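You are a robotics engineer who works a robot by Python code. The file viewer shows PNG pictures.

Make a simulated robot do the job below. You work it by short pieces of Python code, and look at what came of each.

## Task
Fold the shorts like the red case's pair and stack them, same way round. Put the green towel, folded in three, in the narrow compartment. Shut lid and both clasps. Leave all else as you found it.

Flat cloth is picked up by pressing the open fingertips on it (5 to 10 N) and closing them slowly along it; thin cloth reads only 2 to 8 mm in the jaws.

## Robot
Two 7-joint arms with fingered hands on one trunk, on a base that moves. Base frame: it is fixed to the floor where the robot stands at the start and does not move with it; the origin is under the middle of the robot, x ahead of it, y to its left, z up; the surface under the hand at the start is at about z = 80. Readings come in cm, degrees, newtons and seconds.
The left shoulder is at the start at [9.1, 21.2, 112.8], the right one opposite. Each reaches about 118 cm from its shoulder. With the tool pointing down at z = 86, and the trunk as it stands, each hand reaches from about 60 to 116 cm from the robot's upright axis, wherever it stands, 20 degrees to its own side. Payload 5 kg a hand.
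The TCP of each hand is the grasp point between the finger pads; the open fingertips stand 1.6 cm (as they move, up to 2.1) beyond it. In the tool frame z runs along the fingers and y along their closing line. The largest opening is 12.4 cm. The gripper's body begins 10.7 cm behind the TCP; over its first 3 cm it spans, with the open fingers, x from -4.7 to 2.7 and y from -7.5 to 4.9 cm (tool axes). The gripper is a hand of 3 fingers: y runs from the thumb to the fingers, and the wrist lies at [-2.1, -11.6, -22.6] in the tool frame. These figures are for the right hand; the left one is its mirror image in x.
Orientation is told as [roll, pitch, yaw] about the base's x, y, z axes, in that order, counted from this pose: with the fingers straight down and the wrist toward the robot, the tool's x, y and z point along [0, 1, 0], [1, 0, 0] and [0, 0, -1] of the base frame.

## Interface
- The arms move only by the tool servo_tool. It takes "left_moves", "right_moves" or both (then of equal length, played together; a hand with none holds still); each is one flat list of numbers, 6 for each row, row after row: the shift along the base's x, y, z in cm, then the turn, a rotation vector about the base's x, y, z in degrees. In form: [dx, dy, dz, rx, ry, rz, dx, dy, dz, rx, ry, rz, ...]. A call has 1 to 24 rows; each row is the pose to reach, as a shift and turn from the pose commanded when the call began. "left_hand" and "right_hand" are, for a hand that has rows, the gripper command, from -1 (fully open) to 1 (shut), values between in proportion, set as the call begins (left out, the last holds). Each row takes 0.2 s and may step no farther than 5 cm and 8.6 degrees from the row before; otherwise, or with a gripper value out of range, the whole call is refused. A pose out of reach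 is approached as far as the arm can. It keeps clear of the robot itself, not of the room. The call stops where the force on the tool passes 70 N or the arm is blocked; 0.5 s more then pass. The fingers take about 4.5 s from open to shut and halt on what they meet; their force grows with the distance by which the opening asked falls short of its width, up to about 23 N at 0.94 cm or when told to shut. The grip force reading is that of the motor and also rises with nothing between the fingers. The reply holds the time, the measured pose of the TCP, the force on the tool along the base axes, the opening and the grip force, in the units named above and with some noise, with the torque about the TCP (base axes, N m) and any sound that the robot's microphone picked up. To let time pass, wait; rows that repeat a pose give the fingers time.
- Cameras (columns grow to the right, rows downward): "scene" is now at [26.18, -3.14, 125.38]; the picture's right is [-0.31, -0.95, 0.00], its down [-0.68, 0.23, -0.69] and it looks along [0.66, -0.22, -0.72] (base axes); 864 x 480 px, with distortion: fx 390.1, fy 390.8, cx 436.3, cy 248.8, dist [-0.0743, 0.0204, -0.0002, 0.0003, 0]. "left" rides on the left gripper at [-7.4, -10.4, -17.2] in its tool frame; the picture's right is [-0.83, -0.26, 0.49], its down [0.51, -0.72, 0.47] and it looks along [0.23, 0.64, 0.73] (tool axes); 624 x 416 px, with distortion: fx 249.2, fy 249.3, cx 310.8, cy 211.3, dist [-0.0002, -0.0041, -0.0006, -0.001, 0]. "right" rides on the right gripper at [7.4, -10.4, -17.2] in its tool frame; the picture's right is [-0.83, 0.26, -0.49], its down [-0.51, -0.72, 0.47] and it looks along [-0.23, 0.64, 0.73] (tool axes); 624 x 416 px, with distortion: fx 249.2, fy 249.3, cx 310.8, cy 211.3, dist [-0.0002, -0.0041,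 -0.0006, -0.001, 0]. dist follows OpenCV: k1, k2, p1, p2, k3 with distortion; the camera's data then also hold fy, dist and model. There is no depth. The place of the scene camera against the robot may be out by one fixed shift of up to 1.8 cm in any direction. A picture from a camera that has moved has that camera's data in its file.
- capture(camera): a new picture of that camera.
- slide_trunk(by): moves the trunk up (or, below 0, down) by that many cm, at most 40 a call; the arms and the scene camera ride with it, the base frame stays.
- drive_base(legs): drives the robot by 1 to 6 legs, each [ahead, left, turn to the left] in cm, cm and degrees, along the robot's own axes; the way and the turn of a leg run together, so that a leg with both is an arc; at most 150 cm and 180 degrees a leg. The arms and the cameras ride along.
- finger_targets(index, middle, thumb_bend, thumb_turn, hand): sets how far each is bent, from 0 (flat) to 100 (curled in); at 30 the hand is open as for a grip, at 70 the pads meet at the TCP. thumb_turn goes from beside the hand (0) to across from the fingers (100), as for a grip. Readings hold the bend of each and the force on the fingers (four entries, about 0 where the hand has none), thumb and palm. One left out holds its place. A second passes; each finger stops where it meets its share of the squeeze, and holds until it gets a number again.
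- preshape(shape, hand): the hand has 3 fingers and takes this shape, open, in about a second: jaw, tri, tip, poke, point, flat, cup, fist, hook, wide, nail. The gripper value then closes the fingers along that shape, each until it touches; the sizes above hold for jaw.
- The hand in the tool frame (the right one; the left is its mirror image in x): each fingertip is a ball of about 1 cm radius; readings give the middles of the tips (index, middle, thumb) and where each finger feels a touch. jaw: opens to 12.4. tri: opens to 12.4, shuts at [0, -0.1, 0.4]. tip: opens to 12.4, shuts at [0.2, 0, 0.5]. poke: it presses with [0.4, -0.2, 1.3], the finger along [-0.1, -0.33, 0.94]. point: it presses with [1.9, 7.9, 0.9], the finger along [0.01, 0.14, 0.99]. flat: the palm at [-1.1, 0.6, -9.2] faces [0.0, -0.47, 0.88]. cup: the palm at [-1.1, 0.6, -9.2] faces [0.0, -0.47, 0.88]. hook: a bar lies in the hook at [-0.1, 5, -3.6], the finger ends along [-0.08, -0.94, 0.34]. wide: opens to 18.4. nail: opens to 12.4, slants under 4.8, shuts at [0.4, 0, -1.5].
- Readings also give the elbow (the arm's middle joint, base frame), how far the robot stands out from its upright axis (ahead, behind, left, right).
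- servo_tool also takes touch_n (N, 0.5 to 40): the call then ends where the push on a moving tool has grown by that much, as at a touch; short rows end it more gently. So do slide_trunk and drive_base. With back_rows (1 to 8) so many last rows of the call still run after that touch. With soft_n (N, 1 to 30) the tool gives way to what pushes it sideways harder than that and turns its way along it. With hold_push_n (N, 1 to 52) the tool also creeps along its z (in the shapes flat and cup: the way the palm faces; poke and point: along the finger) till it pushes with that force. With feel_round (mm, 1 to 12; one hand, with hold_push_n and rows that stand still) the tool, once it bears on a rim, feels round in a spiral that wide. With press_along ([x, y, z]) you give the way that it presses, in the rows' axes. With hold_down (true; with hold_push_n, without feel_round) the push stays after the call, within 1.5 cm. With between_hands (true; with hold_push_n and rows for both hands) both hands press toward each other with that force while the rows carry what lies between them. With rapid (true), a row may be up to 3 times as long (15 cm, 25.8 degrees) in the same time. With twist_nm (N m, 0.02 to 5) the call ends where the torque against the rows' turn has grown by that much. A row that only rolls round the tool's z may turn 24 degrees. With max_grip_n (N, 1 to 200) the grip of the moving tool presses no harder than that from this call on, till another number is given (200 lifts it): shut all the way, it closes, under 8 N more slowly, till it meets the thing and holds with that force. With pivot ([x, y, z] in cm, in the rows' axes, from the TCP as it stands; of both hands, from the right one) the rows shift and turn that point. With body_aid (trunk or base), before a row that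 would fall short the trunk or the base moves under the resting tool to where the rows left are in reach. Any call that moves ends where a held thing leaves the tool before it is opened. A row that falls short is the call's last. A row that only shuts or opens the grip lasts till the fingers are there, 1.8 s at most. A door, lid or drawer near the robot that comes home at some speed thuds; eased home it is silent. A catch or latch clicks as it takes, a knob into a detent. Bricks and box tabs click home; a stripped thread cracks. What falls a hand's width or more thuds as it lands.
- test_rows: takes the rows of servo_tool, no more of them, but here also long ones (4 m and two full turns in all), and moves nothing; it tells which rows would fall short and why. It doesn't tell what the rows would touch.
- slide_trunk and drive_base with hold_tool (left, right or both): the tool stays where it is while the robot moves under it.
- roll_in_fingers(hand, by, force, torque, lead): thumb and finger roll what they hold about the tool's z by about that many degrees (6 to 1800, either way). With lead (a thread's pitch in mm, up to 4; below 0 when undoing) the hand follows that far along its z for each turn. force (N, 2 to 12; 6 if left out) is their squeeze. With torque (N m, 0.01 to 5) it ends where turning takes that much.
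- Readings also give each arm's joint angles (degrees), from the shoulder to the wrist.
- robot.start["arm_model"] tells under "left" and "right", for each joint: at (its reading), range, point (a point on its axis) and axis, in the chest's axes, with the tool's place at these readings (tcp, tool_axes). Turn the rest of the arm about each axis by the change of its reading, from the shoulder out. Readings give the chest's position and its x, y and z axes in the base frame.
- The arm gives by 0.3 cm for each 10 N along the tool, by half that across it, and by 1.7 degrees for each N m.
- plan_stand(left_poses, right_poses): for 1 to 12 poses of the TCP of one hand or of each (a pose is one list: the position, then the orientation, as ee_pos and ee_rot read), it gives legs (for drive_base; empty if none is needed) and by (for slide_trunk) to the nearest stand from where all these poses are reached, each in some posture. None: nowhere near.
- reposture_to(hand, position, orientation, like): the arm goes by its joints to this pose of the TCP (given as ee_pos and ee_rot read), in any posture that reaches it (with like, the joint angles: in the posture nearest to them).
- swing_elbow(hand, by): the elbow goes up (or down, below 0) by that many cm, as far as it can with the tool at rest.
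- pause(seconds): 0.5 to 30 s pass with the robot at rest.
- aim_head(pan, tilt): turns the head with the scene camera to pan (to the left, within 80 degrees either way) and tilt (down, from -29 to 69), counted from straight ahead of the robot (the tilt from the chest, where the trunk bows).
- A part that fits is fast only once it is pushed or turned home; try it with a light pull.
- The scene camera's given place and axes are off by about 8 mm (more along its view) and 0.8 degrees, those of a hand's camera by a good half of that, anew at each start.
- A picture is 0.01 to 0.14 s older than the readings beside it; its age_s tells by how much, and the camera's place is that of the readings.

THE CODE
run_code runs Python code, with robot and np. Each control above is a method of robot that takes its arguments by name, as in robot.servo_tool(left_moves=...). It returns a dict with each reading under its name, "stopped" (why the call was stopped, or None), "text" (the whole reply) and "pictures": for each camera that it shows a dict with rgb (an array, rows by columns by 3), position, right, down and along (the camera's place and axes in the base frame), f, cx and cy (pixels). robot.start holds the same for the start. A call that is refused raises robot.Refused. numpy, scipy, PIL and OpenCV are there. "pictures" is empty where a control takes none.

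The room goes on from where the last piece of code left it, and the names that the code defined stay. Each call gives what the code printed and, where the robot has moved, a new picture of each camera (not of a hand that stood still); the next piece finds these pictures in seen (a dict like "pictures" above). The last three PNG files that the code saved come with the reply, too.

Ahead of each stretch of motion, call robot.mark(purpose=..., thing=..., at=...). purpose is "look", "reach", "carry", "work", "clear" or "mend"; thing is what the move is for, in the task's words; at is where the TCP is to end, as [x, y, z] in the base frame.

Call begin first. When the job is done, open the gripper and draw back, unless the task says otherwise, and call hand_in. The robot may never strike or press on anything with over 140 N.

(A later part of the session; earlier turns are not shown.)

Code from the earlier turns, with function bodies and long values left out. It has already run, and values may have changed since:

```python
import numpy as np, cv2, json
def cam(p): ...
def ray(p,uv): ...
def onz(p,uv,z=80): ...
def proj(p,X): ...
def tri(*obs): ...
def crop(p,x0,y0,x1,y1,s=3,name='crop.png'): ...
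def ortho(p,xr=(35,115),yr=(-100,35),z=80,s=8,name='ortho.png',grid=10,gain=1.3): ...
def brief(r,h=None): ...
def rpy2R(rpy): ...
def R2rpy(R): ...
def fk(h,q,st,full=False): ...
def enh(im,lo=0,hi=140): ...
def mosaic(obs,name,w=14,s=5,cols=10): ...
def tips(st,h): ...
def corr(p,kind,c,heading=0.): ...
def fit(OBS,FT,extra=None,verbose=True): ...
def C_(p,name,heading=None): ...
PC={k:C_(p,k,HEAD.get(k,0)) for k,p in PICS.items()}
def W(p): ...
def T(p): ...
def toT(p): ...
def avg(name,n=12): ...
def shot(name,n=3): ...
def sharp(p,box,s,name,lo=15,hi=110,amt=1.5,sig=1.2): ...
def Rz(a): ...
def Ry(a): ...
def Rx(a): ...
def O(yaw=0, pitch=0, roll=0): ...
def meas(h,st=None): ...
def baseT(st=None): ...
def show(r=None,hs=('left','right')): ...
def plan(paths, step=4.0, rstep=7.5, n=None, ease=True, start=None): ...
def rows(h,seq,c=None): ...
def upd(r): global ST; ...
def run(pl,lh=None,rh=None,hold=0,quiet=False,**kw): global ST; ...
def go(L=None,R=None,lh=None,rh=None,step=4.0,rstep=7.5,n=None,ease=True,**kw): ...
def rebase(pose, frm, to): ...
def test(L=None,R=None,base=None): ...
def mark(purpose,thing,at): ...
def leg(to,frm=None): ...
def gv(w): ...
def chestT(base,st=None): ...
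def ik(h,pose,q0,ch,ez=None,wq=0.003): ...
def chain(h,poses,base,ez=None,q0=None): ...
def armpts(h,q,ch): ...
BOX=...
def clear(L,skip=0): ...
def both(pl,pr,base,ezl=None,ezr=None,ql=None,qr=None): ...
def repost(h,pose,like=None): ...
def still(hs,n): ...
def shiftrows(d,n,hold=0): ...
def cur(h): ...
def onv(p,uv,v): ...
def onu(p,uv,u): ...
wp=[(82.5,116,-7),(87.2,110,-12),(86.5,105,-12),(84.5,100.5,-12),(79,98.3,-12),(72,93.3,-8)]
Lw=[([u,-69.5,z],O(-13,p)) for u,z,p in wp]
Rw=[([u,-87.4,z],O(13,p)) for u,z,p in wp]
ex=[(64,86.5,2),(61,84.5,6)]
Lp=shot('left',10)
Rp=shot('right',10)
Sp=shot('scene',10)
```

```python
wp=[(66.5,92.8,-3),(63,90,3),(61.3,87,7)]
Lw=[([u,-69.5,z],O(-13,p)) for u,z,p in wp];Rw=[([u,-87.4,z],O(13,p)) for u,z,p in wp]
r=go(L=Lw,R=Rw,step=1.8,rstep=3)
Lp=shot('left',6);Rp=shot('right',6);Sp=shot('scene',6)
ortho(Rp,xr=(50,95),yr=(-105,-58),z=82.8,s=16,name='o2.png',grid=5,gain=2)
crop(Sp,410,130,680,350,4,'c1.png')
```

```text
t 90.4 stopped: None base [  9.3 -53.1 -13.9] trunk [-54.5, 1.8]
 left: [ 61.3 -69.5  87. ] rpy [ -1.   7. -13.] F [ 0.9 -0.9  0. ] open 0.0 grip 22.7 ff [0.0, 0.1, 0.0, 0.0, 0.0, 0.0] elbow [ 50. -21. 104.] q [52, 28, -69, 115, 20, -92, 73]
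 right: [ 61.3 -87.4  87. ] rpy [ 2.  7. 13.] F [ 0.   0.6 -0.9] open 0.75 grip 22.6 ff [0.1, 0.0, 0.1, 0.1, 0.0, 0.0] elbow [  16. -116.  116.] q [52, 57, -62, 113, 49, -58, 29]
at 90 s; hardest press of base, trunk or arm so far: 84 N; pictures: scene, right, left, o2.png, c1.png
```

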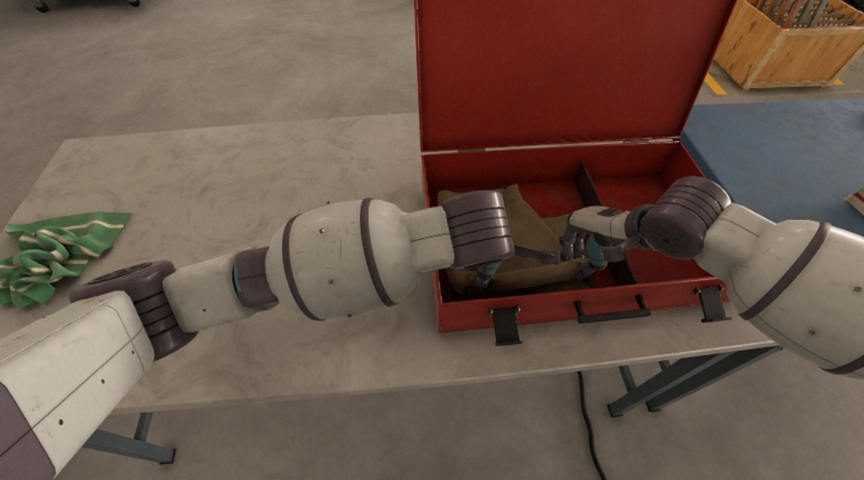

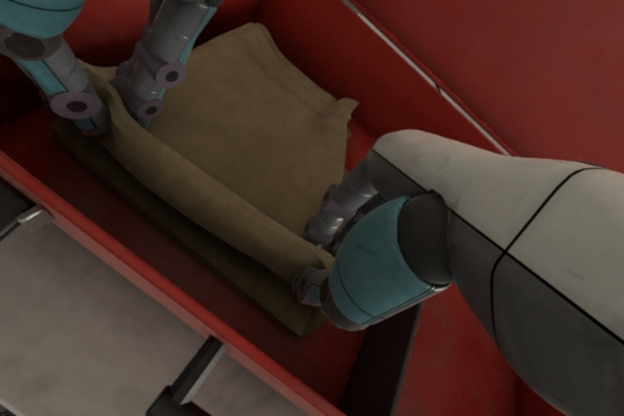

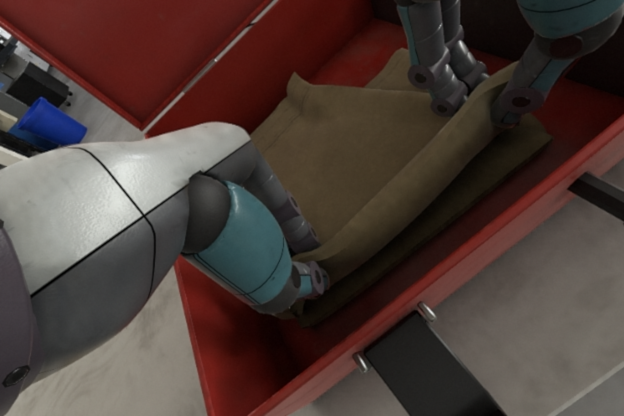

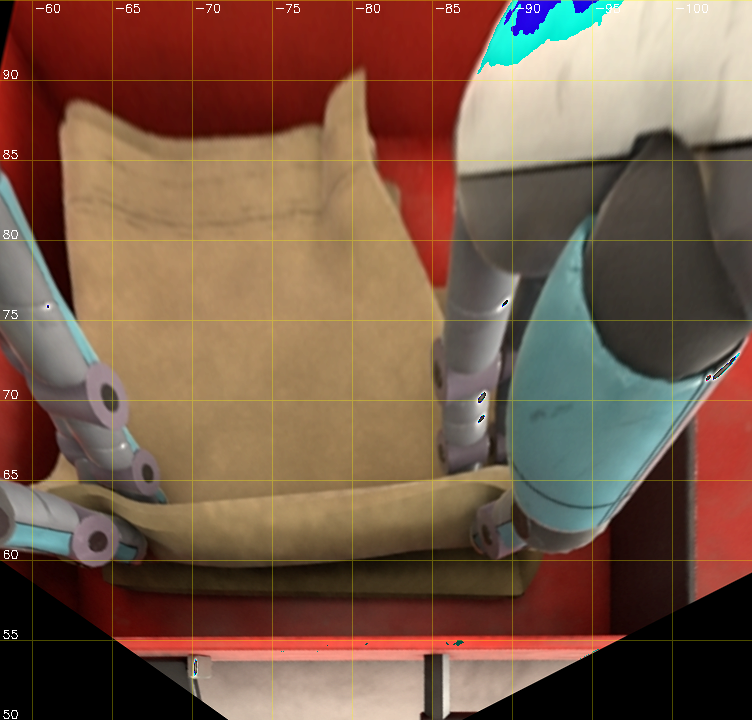

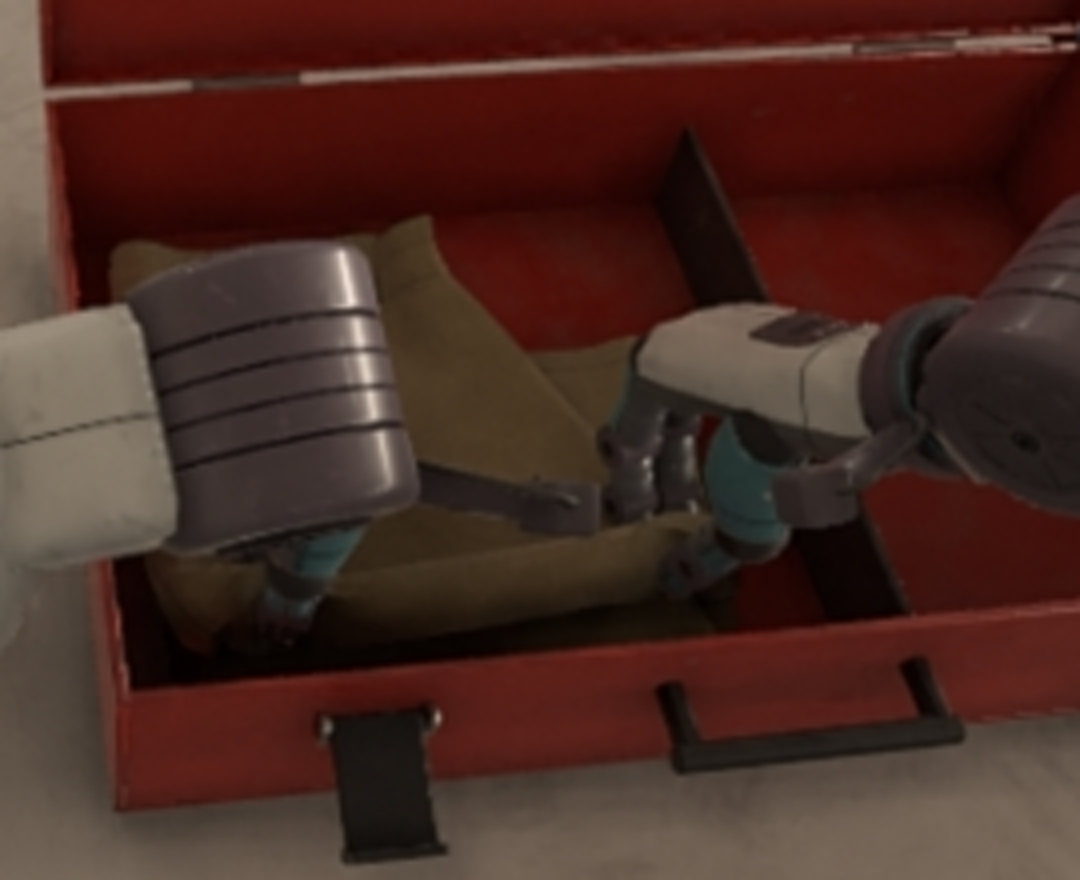

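```python
r=go(L=[([60.8,-69.5,84.7],O(-13,9))],R=[([60.7,-87.4,84.7],O(13,9))],step=1.0,rstep=3)
mark('clear','shorts',[62,-78.5,98])
r=go(L=[([61.0,-69.5,84.9],O(-13,10))],R=[([60.9,-87.4,84.9],O(13,10))],lh=gv(2.8),rh=gv(3.2),n=6)
r=go(L=[([60.6,-69.5,87],O(-13,10)),([59.5,-69.3,90],O(-13,10)),([58,-66,97],O(-13,4))],R=[([60.5,-87.4,87],O(13,10)),([59.5,-87.6,90],O(13,10)),([58,-91,97],O(10,4))],step=2.2)
Lp=shot('left',6);Rp=shot('right',6);Sp=shot('scene',6)
ortho(Rp,xr=(50,95),yr=(-105,-58),z=82.8,s=16,name='o2.png',grid=5,gain=1.8)
ortho(Lp,xr=(50,95),yr=(-105,-58),z=82.8,s=16,name='o1.png',grid=5,gain=1.8)
```

```text
t 91.7 stopped: None base [  9.3 -53.1 -13.9] trunk [-54.5, 1.8]
 left: [ 60.8 -69.5  85. ] rpy [ -3.   9. -13.] F [ 1.4 -0.   7. ] open 0.0 grip 23.4 ff [0.0, 0.0, 0.0, 0.0, 0.0, 0.1] elbow [ 49. -21. 103.] q [51, 28, -69, 114, 21, -90, 72]
 right: [ 60.7 -87.4  85. ] rpy [ 2.  9. 13.] F [-0.3  0.9  8.4] open 0.75 grip 23.0 ff [0.0, 0.0, 0.0, 0.0, 0.0, 0.0] elbow [  17. -116.  115.] q [52, 56, -63, 112, 49, -58, 28]
t 94.8 stopped: None base [  9.3 -53.1 -13.9] trunk [-54.5, 1.9]
 left: [ 61.  -69.5  84.9] rpy [ -2.   9. -13.] F [ 0.2 -1.6  8.4] open 2.56 grip 3.6 ff [0.0, 0.0, 0.0, 0.0, 0.0, 0.0] elbow [ 49. -21. 103.] q [51, 27, -68, 113, 22, -90, 72]
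 right: [ 61.  -87.4  84.9] rpy [ 2. 10. 13.] F [-0.5  0.3  7.5] open 3.03 grip 4.1 ff [0.0, 0.1, 0.0, 0.0, 0.0, 0.1] elbow [  17. -115.  115.] q [52, 56, -63, 111, 50, -59, 27]
t 97.2 stopped: None base [  9.3 -53.1 -13.9] trunk [-54.5, 1.9]
 left: [ 58.  -65.9  96.8] rpy [ -1.   4. -13.] F [-0.1  0.2  0.1] open 2.76 grip 0.1 ff [0.1, 0.0, 0.1, 0.0, 0.0, 0.1] elbow [ 51. -19. 106.] q [55, 30, -66, 129, 23, -104, 74]
 right: [ 57.9 -91.1  96.6] rpy [ 0.  5. 10.] F [ 0.2 -0.1 -0.2] open 3.22 grip 0.0 ff [0.0, 0.0, 0.0, 0.0, 0.0, 0.0] elbow [  12. -119.  122.] q [54, 67, -57, 123, 53, -61, 32]
at 97 s; hardest press of base, trunk or arm so far: 84 N; pictures: scene, right, left, o2.png, o1.png
```

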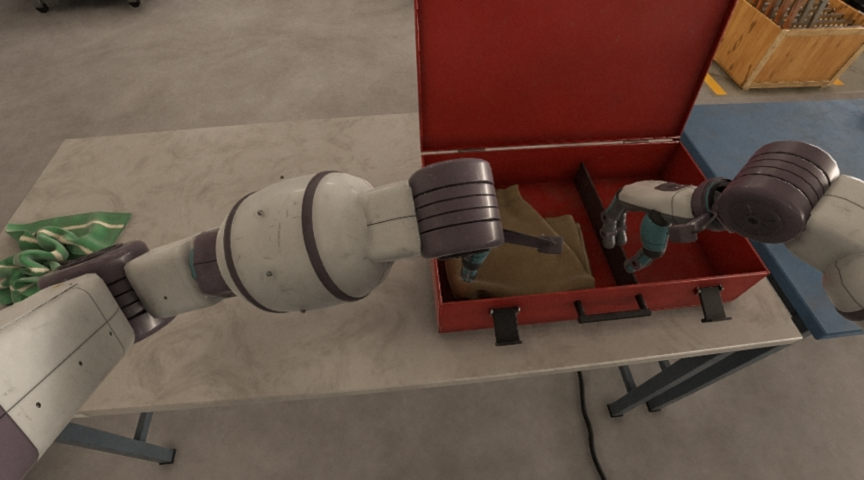

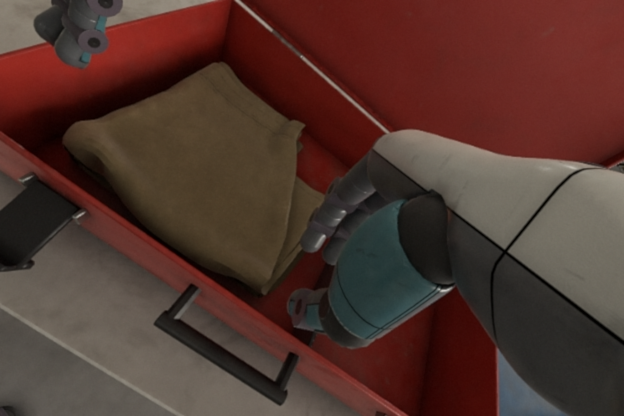

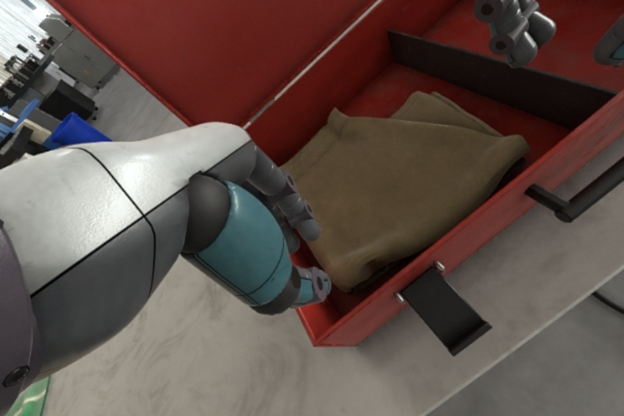

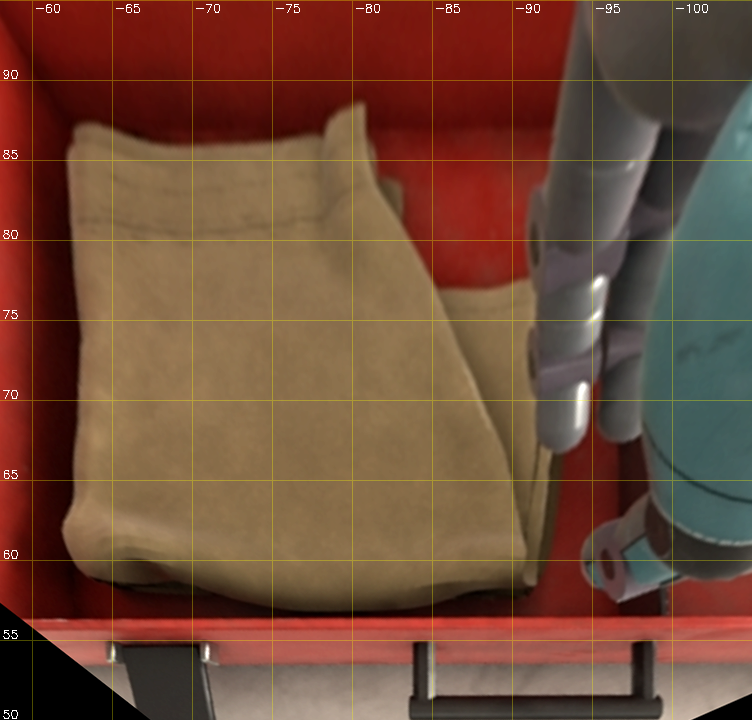

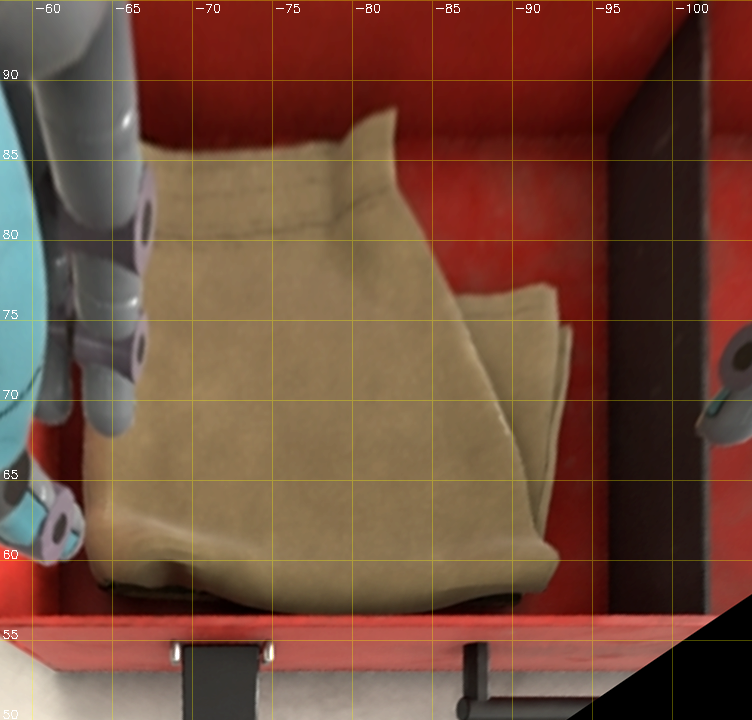

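```python
SH={'L':Lp,'R':Rp,'S':Sp}
l0=toT(PC['l0']);sL=toT(PC['sL']);s0=toT(PC['s0']);r0=toT(PC['r0'])
crop(l0,300,95,520,305,5,'c1.png');crop(sL,625,265,855,430,5,'c2.png');crop(s0,140,175,330,315,6,'c3.png')
print('right corner',tri((s0,(313.5,188.5)),(l0,(467,114)),(sL,(841.5,394)),(r0,(159,116))))
print('left corner',tri((s0,(156,209)),(l0,(315,195)),(sL,(677,279))))
```

```text
right corner (array([89.28,  8.13, 80.47]), array([0.22, 0.2 , 0.07, 0.18]))
left corner (array([87.31, 35.08, 82.06]), array([0.18, 0.06, 0.16]))
at 97 s; hardest press of base, trunk or arm so far: 84 N; pictures: c1.png, c2.png, c3.png
```

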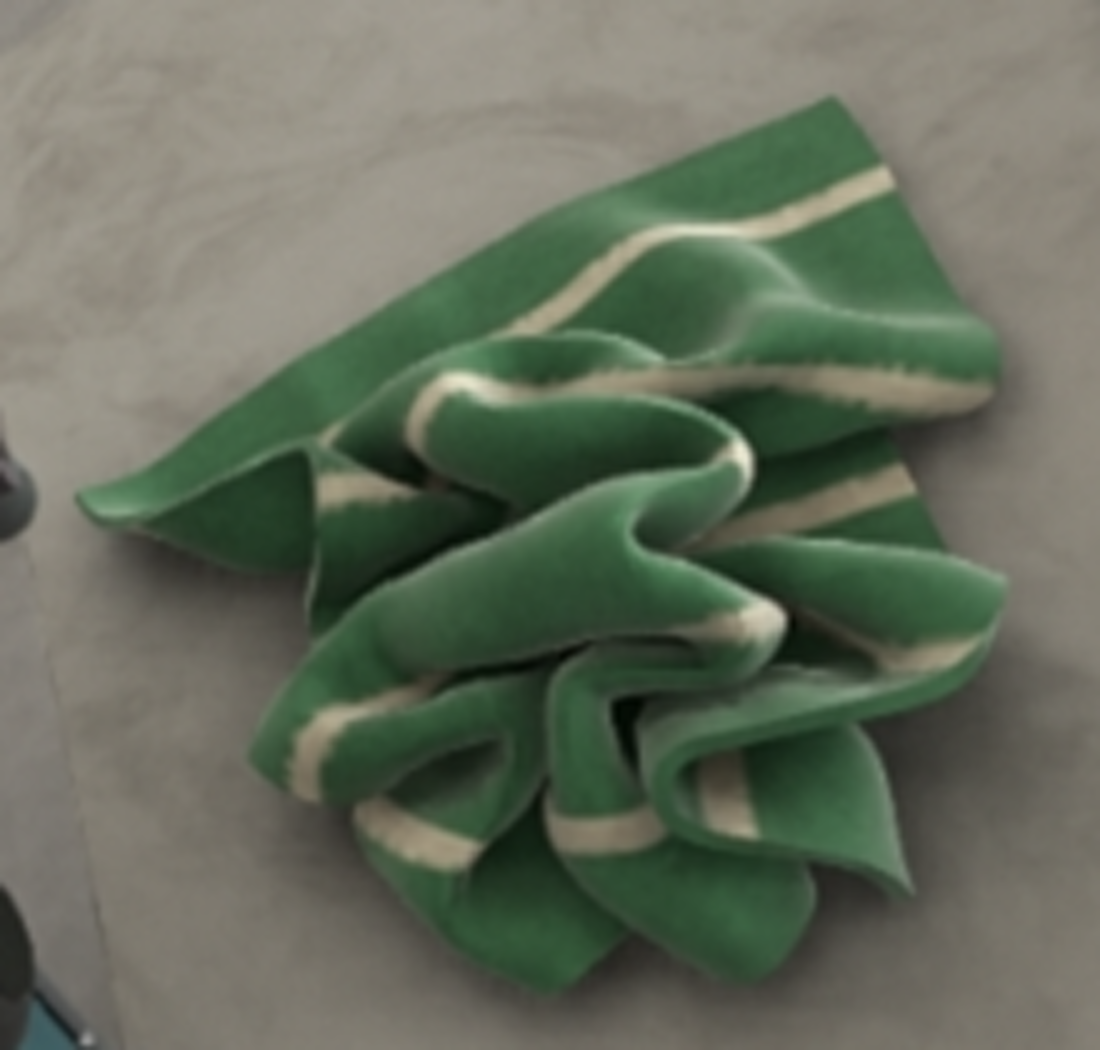

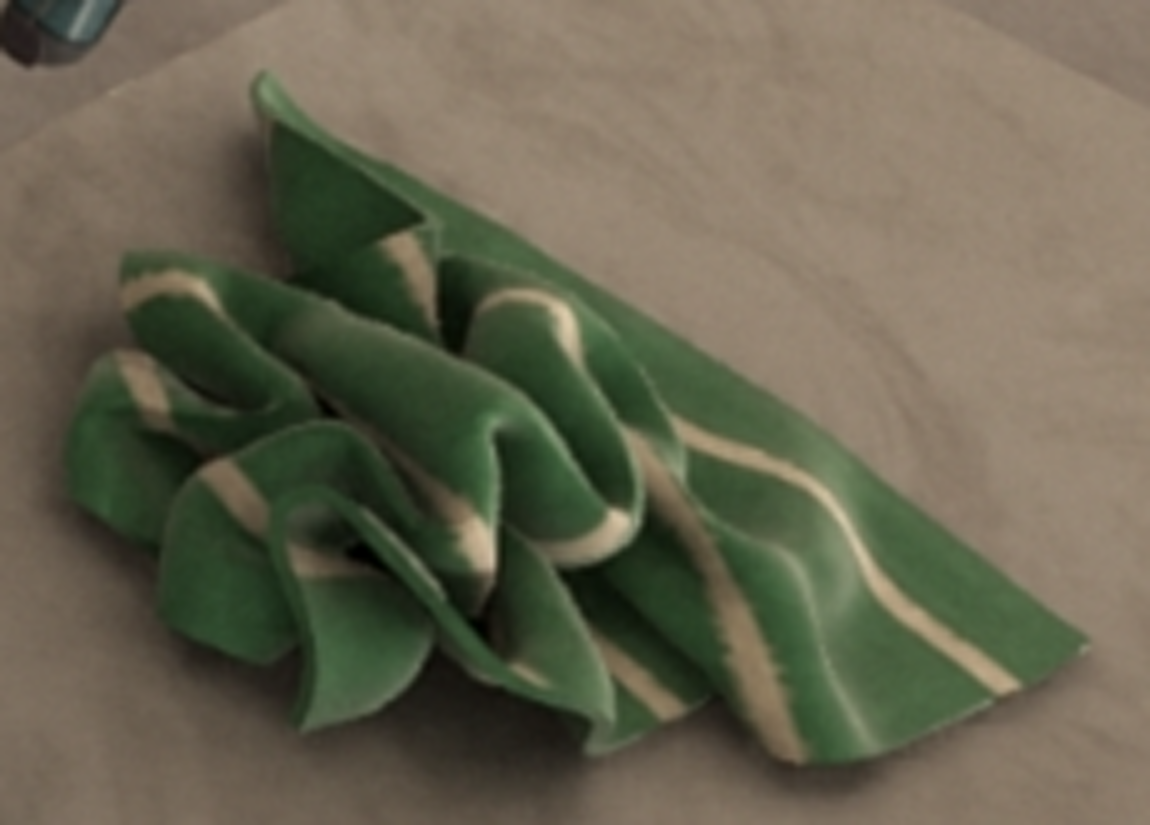

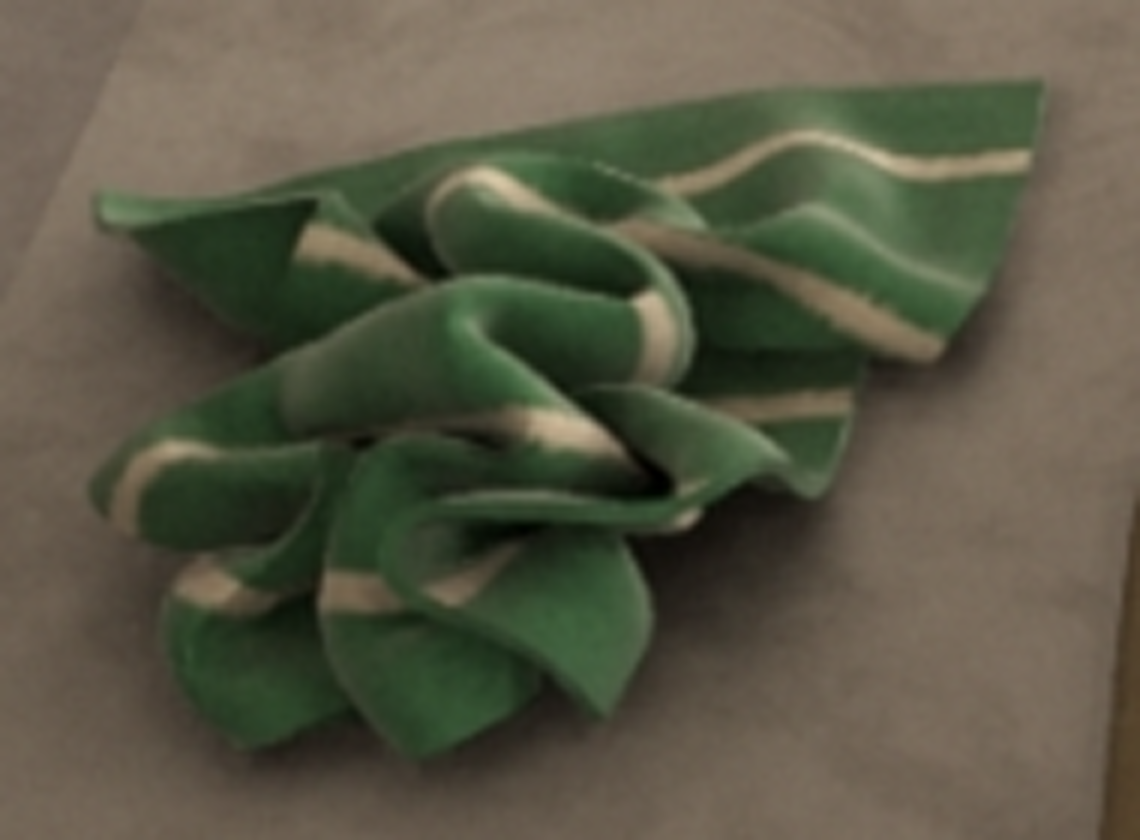

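```python
PL=[([86,31,93],O(10)),([86,32.5,82],O(10)),([80,20,110],O(10,-15)),([90,0,134],O(0,-30))]
PR=[([86.5,10.5,93],O(10)),([86.5,10.5,82],O(10)),([80,-4,110],O(10,-15)),([90,-25,134],O(0,-30))]
for b in [(2,-18,22),(4,-16,18),(6,-18,20)]:
    print(b);both(PL,PR,b);test(L=PL,R=PR,base=b)
print(SH['S']['along'])
```

```text
(2, -18, 22)
 err 0.0 0.0 gap 0.3 L [ 74  18 -55  51  45 -56  15] [ 30.  30. 116.] R [ 72  19 -64  69  27 -73  59] [ 54. -33. 115.] {'table': 27.1, 'case': 29.7, 'lid': 37.0, 'slab': 10.2}
 err 0.0 0.0 gap 1.7 L [ 71  13 -55  35  47 -44   6] [ 32.  26. 114.] R [ 67  15 -66  60  23 -63  61] [ 52. -31. 111.] {'table': 17.6, 'case': 29.1, 'lid': 40.0, 'slab': 7.9}
 err 0.0 0.0 gap 3.8 L [ 67  26 -47  91  31 -68  35] [ 24.  34. 113.] R [ 71  40 -60 108  22 -88  65] [ 54. -50. 118.] {'table': 31.3, 'case': 22.0, 'lid': 28.6, 'slab': 7.1}
 err 0.0 0.0 gap 4.2 L [ 84   7 -49  83  26 -68  34] [ 37.  23. 125.] R [ 80  58 -48 110  27 -83  58] [ 51. -63. 129.] {'table': 38.1, 'case': 30.2, 'lid': 25.5, 'slab': 21.8}
every row is in reach
(4, -16, 18)
 err 0.0 0.0 gap 0.3 L [ 70  27 -55  63  44 -58  22] [ 30.  35. 115.] R [ 71  17 -65  73  27 -74  59] [ 55. -33. 114.] {'table': 26.7, 'case': 29.1, 'lid': 36.6, 'slab': 7.0}
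 err 0.0 0.0 gap 1.7 L [ 66  23 -56  51  44 -47  17] [ 31.  32. 112.] R [ 66  14 -67  63  22 -64  61] [ 52. -31. 110.] {'table': 17.6, 'case': 28.3, 'lid': 39.5, 'slab': 7.2}
 err 0.0 0.0 gap 3.8 L [ 66  33 -49  98  31 -70  41] [ 25.  39. 114.] R [ 71  38 -61 110  21 -88  64] [ 54. -50. 118.] {'table': 30.5, 'case': 21.4, 'lid': 28.7, 'slab': 3.3}
 err 0.0 0.0 gap 4.2 L [ 85  13 -51  89  25 -71  40] [ 40.  27. 125.] R [ 80  55 -48 111  27 -83  57] [ 51. -63. 128.] {'table': 38.0, 'case': 29.6, 'lid': 25.6, 'slab': 18.8}
every row is in reach
(6, -18, 20)
 err 0.0 0.0 gap 0.3 L [ 70  27 -55  64  44 -58  21] [ 30.  34. 115.] R [ 70  18 -65  75  25 -77  62] [ 57. -34. 113.] {'table': 26.4, 'case': 27.9, 'lid': 34.0, 'slab': 7.8}
 err 0.0 0.0 gap 1.7 L [ 66  23 -56  53  45 -47  16] [ 31.  31. 112.] R [ 65  15 -67  66  21 -67  64] [ 55. -32. 110.] {'table': 17.6, 'case': 26.9, 'lid': 36.8, 'slab': 7.5}
 err 0.0 0.0 gap 3.8 L [ 65  34 -48  99  32 -69  40] [ 25.  37. 114.] R [ 70  38 -61 113  20 -91  66] [ 57. -50. 117.] {'table': 30.2, 'case': 20.9, 'lid': 25.7, 'slab': 4.2}
 err 0.0 0.0 gap 4.2 L [ 84  14 -51  92  27 -72  39] [ 40.  27. 124.] R [ 80  57 -47 115  27 -87  59] [ 54. -64. 128.] {'table': 37.4, 'case': 29.5, 'lid': 23.9, 'slab': 18.8}
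every row is in reach
[ 0.56777578 -0.06835595 -0.82034204]
at 97 s; hardest press of base, trunk or arm so far: 84 N; pictures: scene
```

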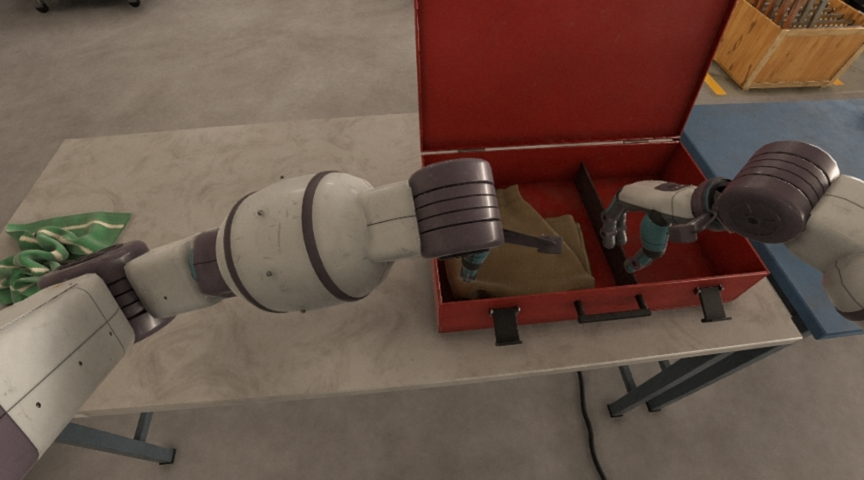

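```python
b3=(7,-22,19)
c0=[rebase(cur(h),baseT(),b3) for h in('left','right')]
PL=[(c0[0][0]+(np.array([85,30,93])-c0[0][0])*a,O(19-7*a)) for a in (0,.25,.5,.75,1)]+[([86,32.5,82],O(12))]
PR=[(c0[1][0]+(np.array([86,9,93])-c0[1][0])*a,O(43-33*a)) for a in (0,.25,.5,.75,1)]+[([86.5,10.5,82],O(10))]
both(PL,PR,b3);print(leg(b3))
mark('reach','green towel',[86,21,93])
r=upd(robot.drive_base(legs=[leg(b3)]));show(r)
Sp=shot('scene',8)
ortho(Sp,xr=(60,100),yr=(0,42),z=81,s=20,name='o1.png',grid=5,gain=1.8)
```

```text
err 0.0 0.0 gap 9.0 L [  55   31  -68  130   18 -103   74] [ 24.  29. 106.] R [ 51  68 -56 125  49 -56  34] [ 44. -77. 122.] {'table': 26.4, 'case': 21.4, 'lid': 26.2, 'slab': 11.1}
 err 0.0 0.0 gap 6.1 L [ 58  37 -63 120  25 -89  65] [ 22.  34. 110.] R [ 56  54 -58 117  40 -67  43] [ 49. -68. 116.] {'table': 27.0, 'case': 17.5, 'lid': 25.7, 'slab': 6.9}
 err 0.0 0.0 gap 3.6 L [ 61  39 -60 107  31 -77  54] [ 22.  35. 112.] R [ 60  40 -60 107  33 -75  50] [ 54. -58. 112.] {'table': 25.1, 'case': 13.9, 'lid': 27.4, 'slab': 5.6}
 err 0.0 0.0 gap 1.6 L [ 65  38 -59  90  38 -67  41] [ 24.  35. 114.] R [ 64  27 -62  93  27 -78  56] [ 56. -47. 111.] {'table': 24.1, 'case': 17.1, 'lid': 27.8, 'slab': 6.4}
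 err 0.0 0.0 gap 0.4 L [ 70  32 -58  67  46 -57  24] [ 29.  33. 116.] R [ 69  13 -63  74  23 -78  61] [ 57. -35. 112.] {'table': 25.4, 'case': 26.0, 'lid': 33.2, 'slab': 9.3}
 err 0.0 0.0 gap 1.5 L [ 67  27 -58  52  48 -46  16] [ 31.  29. 113.] R [ 65   9 -66  62  19 -67  63] [ 54. -32. 109.] {'table': 17.6, 'case': 26.8, 'lid': 37.2, 'slab': 8.3}
[-0.9, 31.6, 32.9]
t 100.7 stopped: None base [  6.5 -22.1  19.6] trunk [-54.4, 1.9]
 left: [54.7 -6.1 96.7] rpy [-1.  4. 20.] F [0. 0. 0.] open 2.76 grip 0.0 ff [0.1, 0.0, 0.0, 0.0, 0.1, 0.1] elbow [ 24.  29. 106.] q [55, 30, -66, 129, 23, -104, 74]
 right: [ 68.4 -27.1  96.6] rpy [ 0.  5. 43.] F [ 0.2 -0.3 -0.3] open 3.22 grip 0.1 ff [0.1, 0.1, 0.0, 0.1, 0.0, 0.1] elbow [ 45. -76. 122.] q [54, 67, -57, 123, 53, -61, 32]
at 101 s; hardest press of base, trunk or arm so far: 84 N; pictures: scene, right, left, o1.png
```

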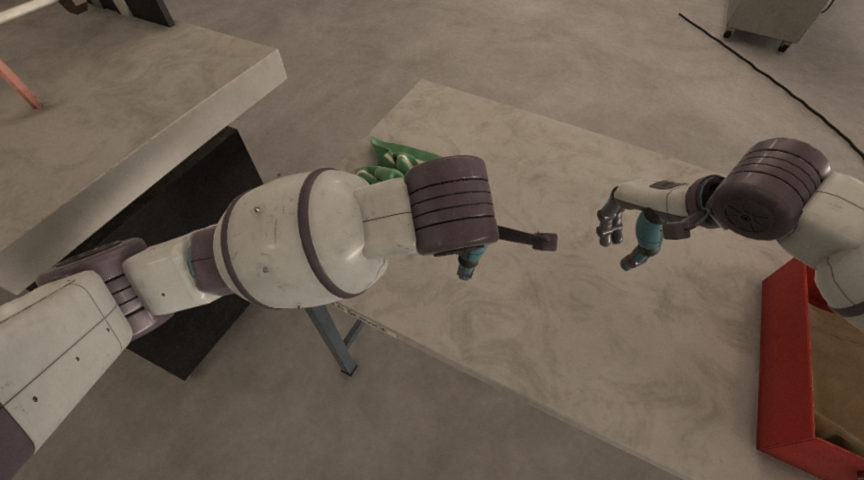

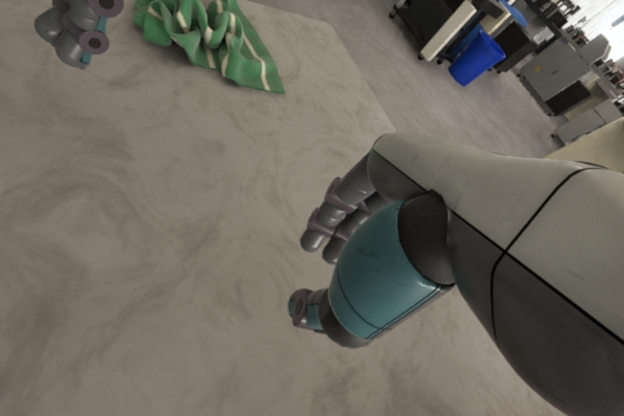

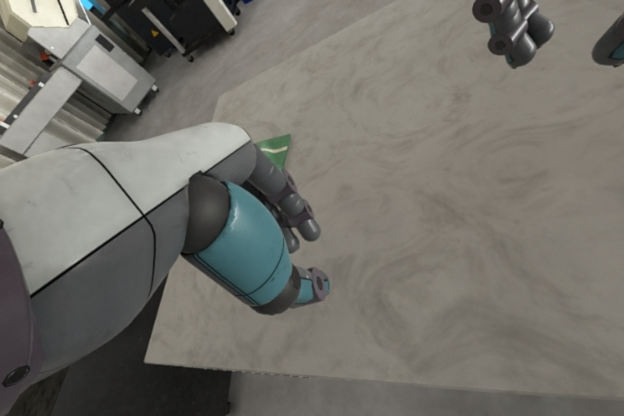

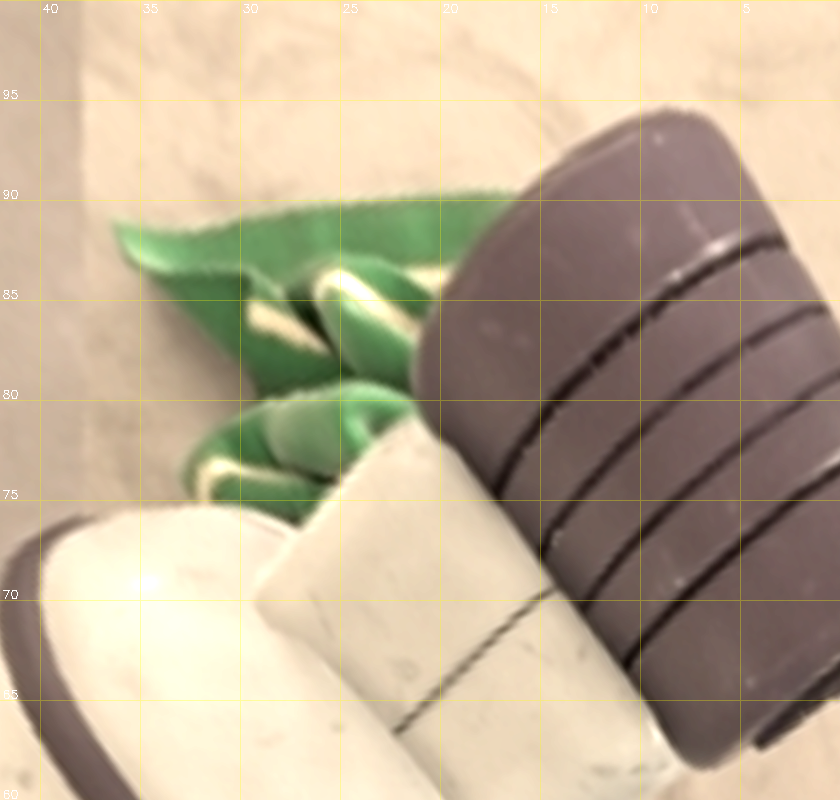

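```python
def line2(p,a,b,q,c,d):
    out=[]
    o2,v1=ray(q,c);_,v2=ray(q,d);n=np.cross(v1,v2)
    for uv in(a,b):
        o,v=ray(p,uv);out.append((o+v*((o2-o)@n)/(v@n)).round(1))
    return out
print('top',line2(Sp,(0,252),(279,49),sL,(188,242),(445,175)))
print('bottom',line2(Sp,(20,292),(287,78),sL,(212,290),(425,229)))
```

```text
top [array([ 20.1,  49.9, 106. ]), array([ 79.7,  50.8, 105.7])]
bottom [array([ 17.3,  46.3, 102.2]), array([ 55.8,  23. , 119.3])]
at 101 s; hardest press of base, trunk or arm so far: 84 N; pictures: none, as the robot has not moved
```

```python
BOX['slab']=([13,49,98],[82,120,107])
mark('reach','green towel, far corners',[86,21,92])
r=go(L=[([76,17,95],O(14)),([85.5,31,92],O(10))],R=[([81,-4,95],O(22)),([86,8.5,91],O(10))],lh=gv(4.6),rh=gv(4.6),step=3.6)
Sp=shot('scene',6);Lp=shot('left',8);Rp=shot('right',8)
sharp(Lp,(250,180,470,380),5,'c1.png',lo=0,hi=200,amt=0.8)
sharp(Rp,(40,60,340,340),4,'c2.png',lo=0,hi=170,amt=0.8)
```

```text
t 104.9 stopped: None base [  6.5 -22.1  19.6] trunk [-54.4, 1.9]
 left: [85.5 31.  92. ] rpy [ 0. -0. 10.] F [-0.   0.2  0.7] open 4.51 grip 0.0 ff [0.0, 0.0, 0.0, 0.1, 0.1, 0.1] elbow [ 29.  32. 116.] q [70, 31, -57, 64, 48, -55, 19]
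 right: [86.   8.6 91. ] rpy [ 0. -0. 10.] F [ 0.3 -0.5 -0.3] open 4.55 grip 0.1 ff [0.0, 0.0, 0.0, 0.0, 0.0, 0.1] elbow [ 56. -36. 112.] q [68, 14, -63, 74, 22, -76, 61]
at 105 s; hardest press of base, trunk or arm so far: 84 N; pictures: scene, right, left, c1.png, c2.png
```

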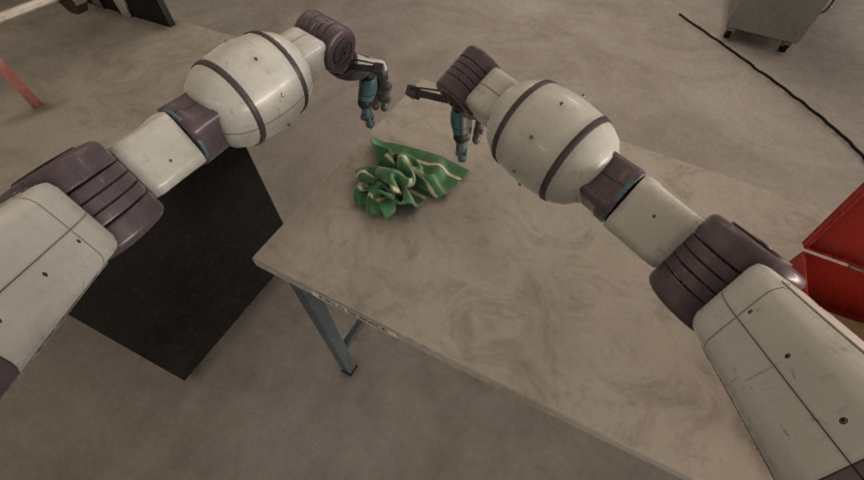

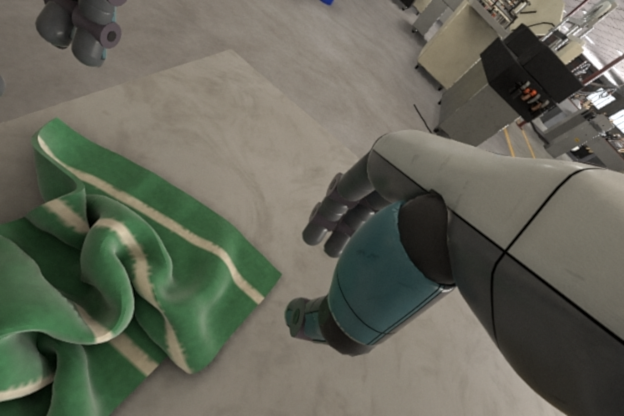

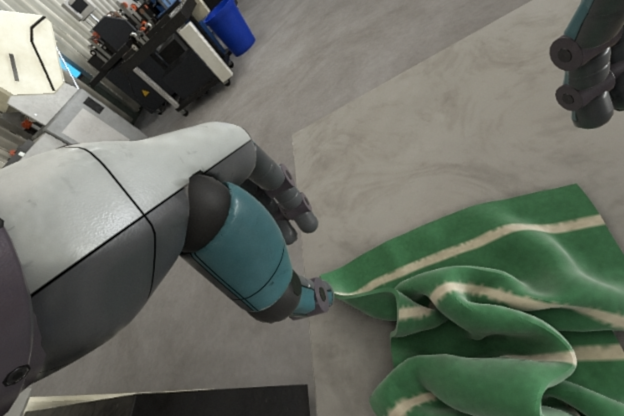

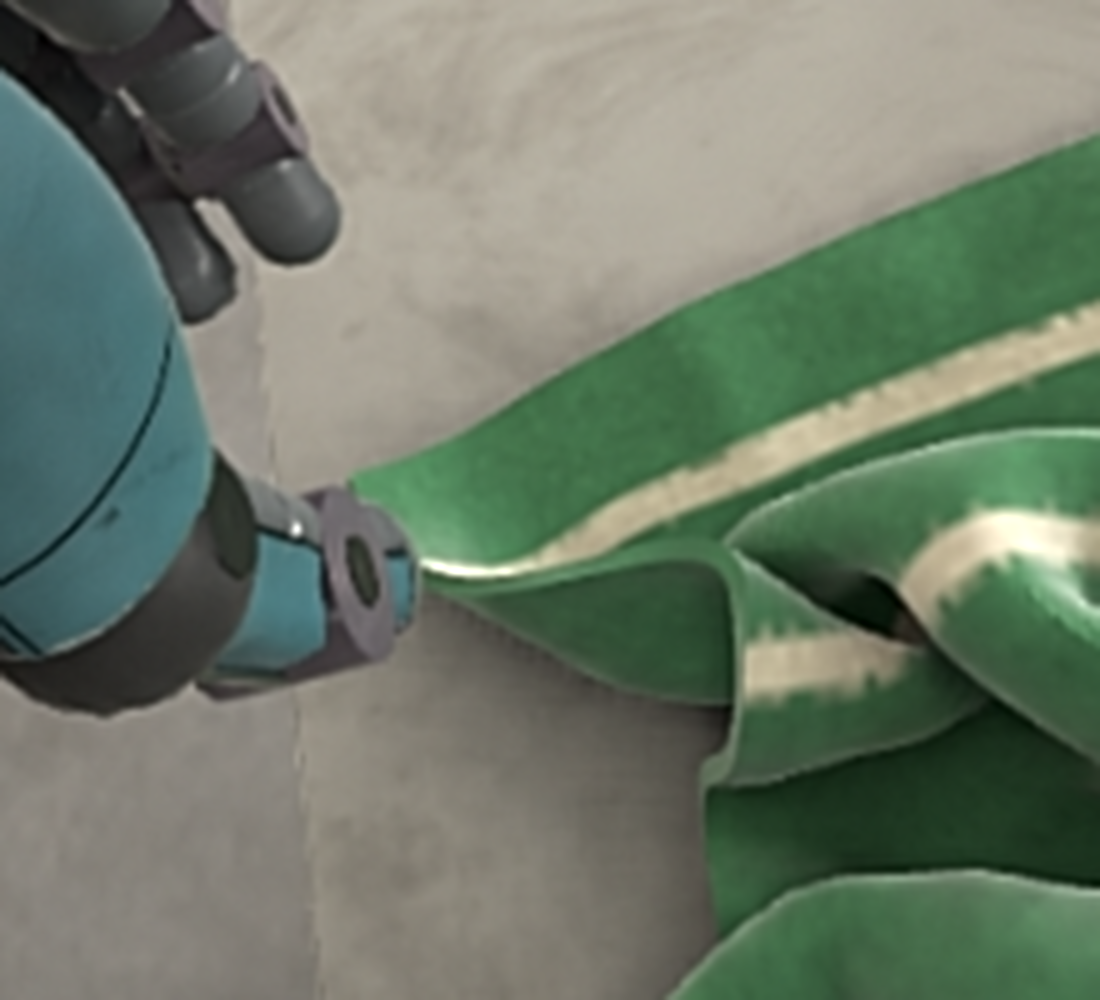

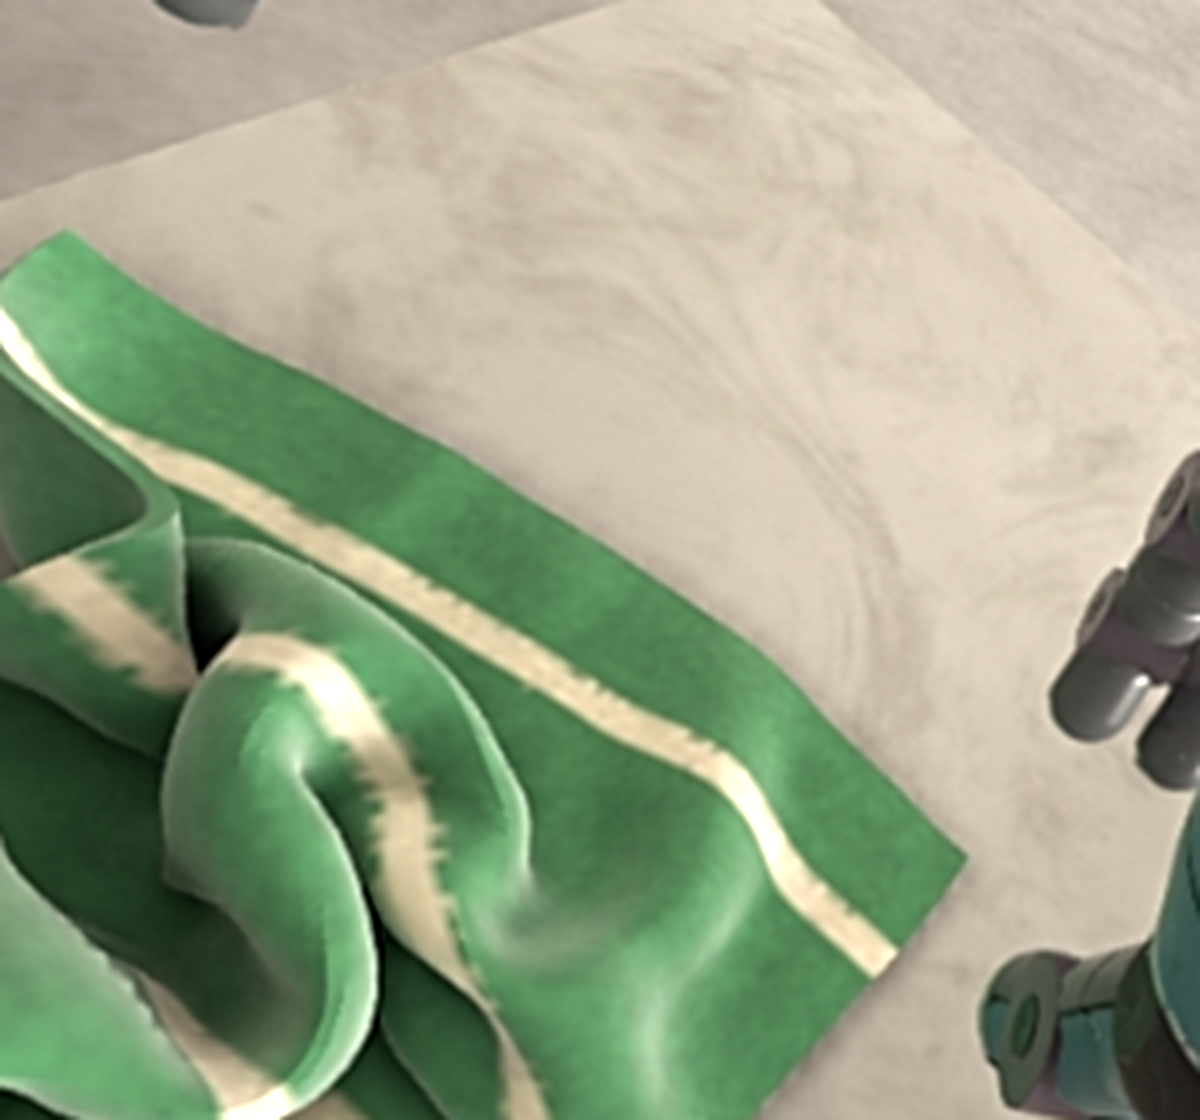

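```python
print('L corner',tri((Lp,(320,276)),(Rp,(57,117.5))))
print('apex',tri((Lp,(394,288)),(Rp,(82,184))))
print('stripe2 end',tri((Lp,(398,314)),(Rp,(45,205))))
print('R corner',tri((Lp,(577,184)),(Rp,(282,274))))
print('R stripe1',tri((Lp,(603,219)),(Rp,(261,301))))
print('stripe1 L end',onz(Rp,(38,135),82.5).round(1),onz(Rp,(38,135),83.5).round(1))
ortho(Lp,xr=(72,95),yr=(3,40),z=80.5,s=28,name='o1.png',grid=5,gain=1.2)
ortho(Rp,xr=(72,95),yr=(3,40),z=80.5,s=28,name='o2.png',grid=5,gain=1.4)
```

```text
L corner (array([87.14, 34.1 , 83.71]), array([0.02, 0.02]))
apex (array([82.92, 26.09, 86.26]), array([0.09, 0.09]))
stripe2 end (array([80.77, 26.52, 85.5 ]), array([0.31, 0.31]))
R corner (array([88.79,  8.72, 82.21]), array([0.02, 0.02]))
R stripe1 (array([85.11,  9.15, 82.23]), array([0.08, 0.08]))
stripe1 L end [85.3 34.2 82.5] [84.9 33.3 83.5]
at 105 s; hardest press of base, trunk or arm so far: 84 N; pictures: o1.png, o2.png
```

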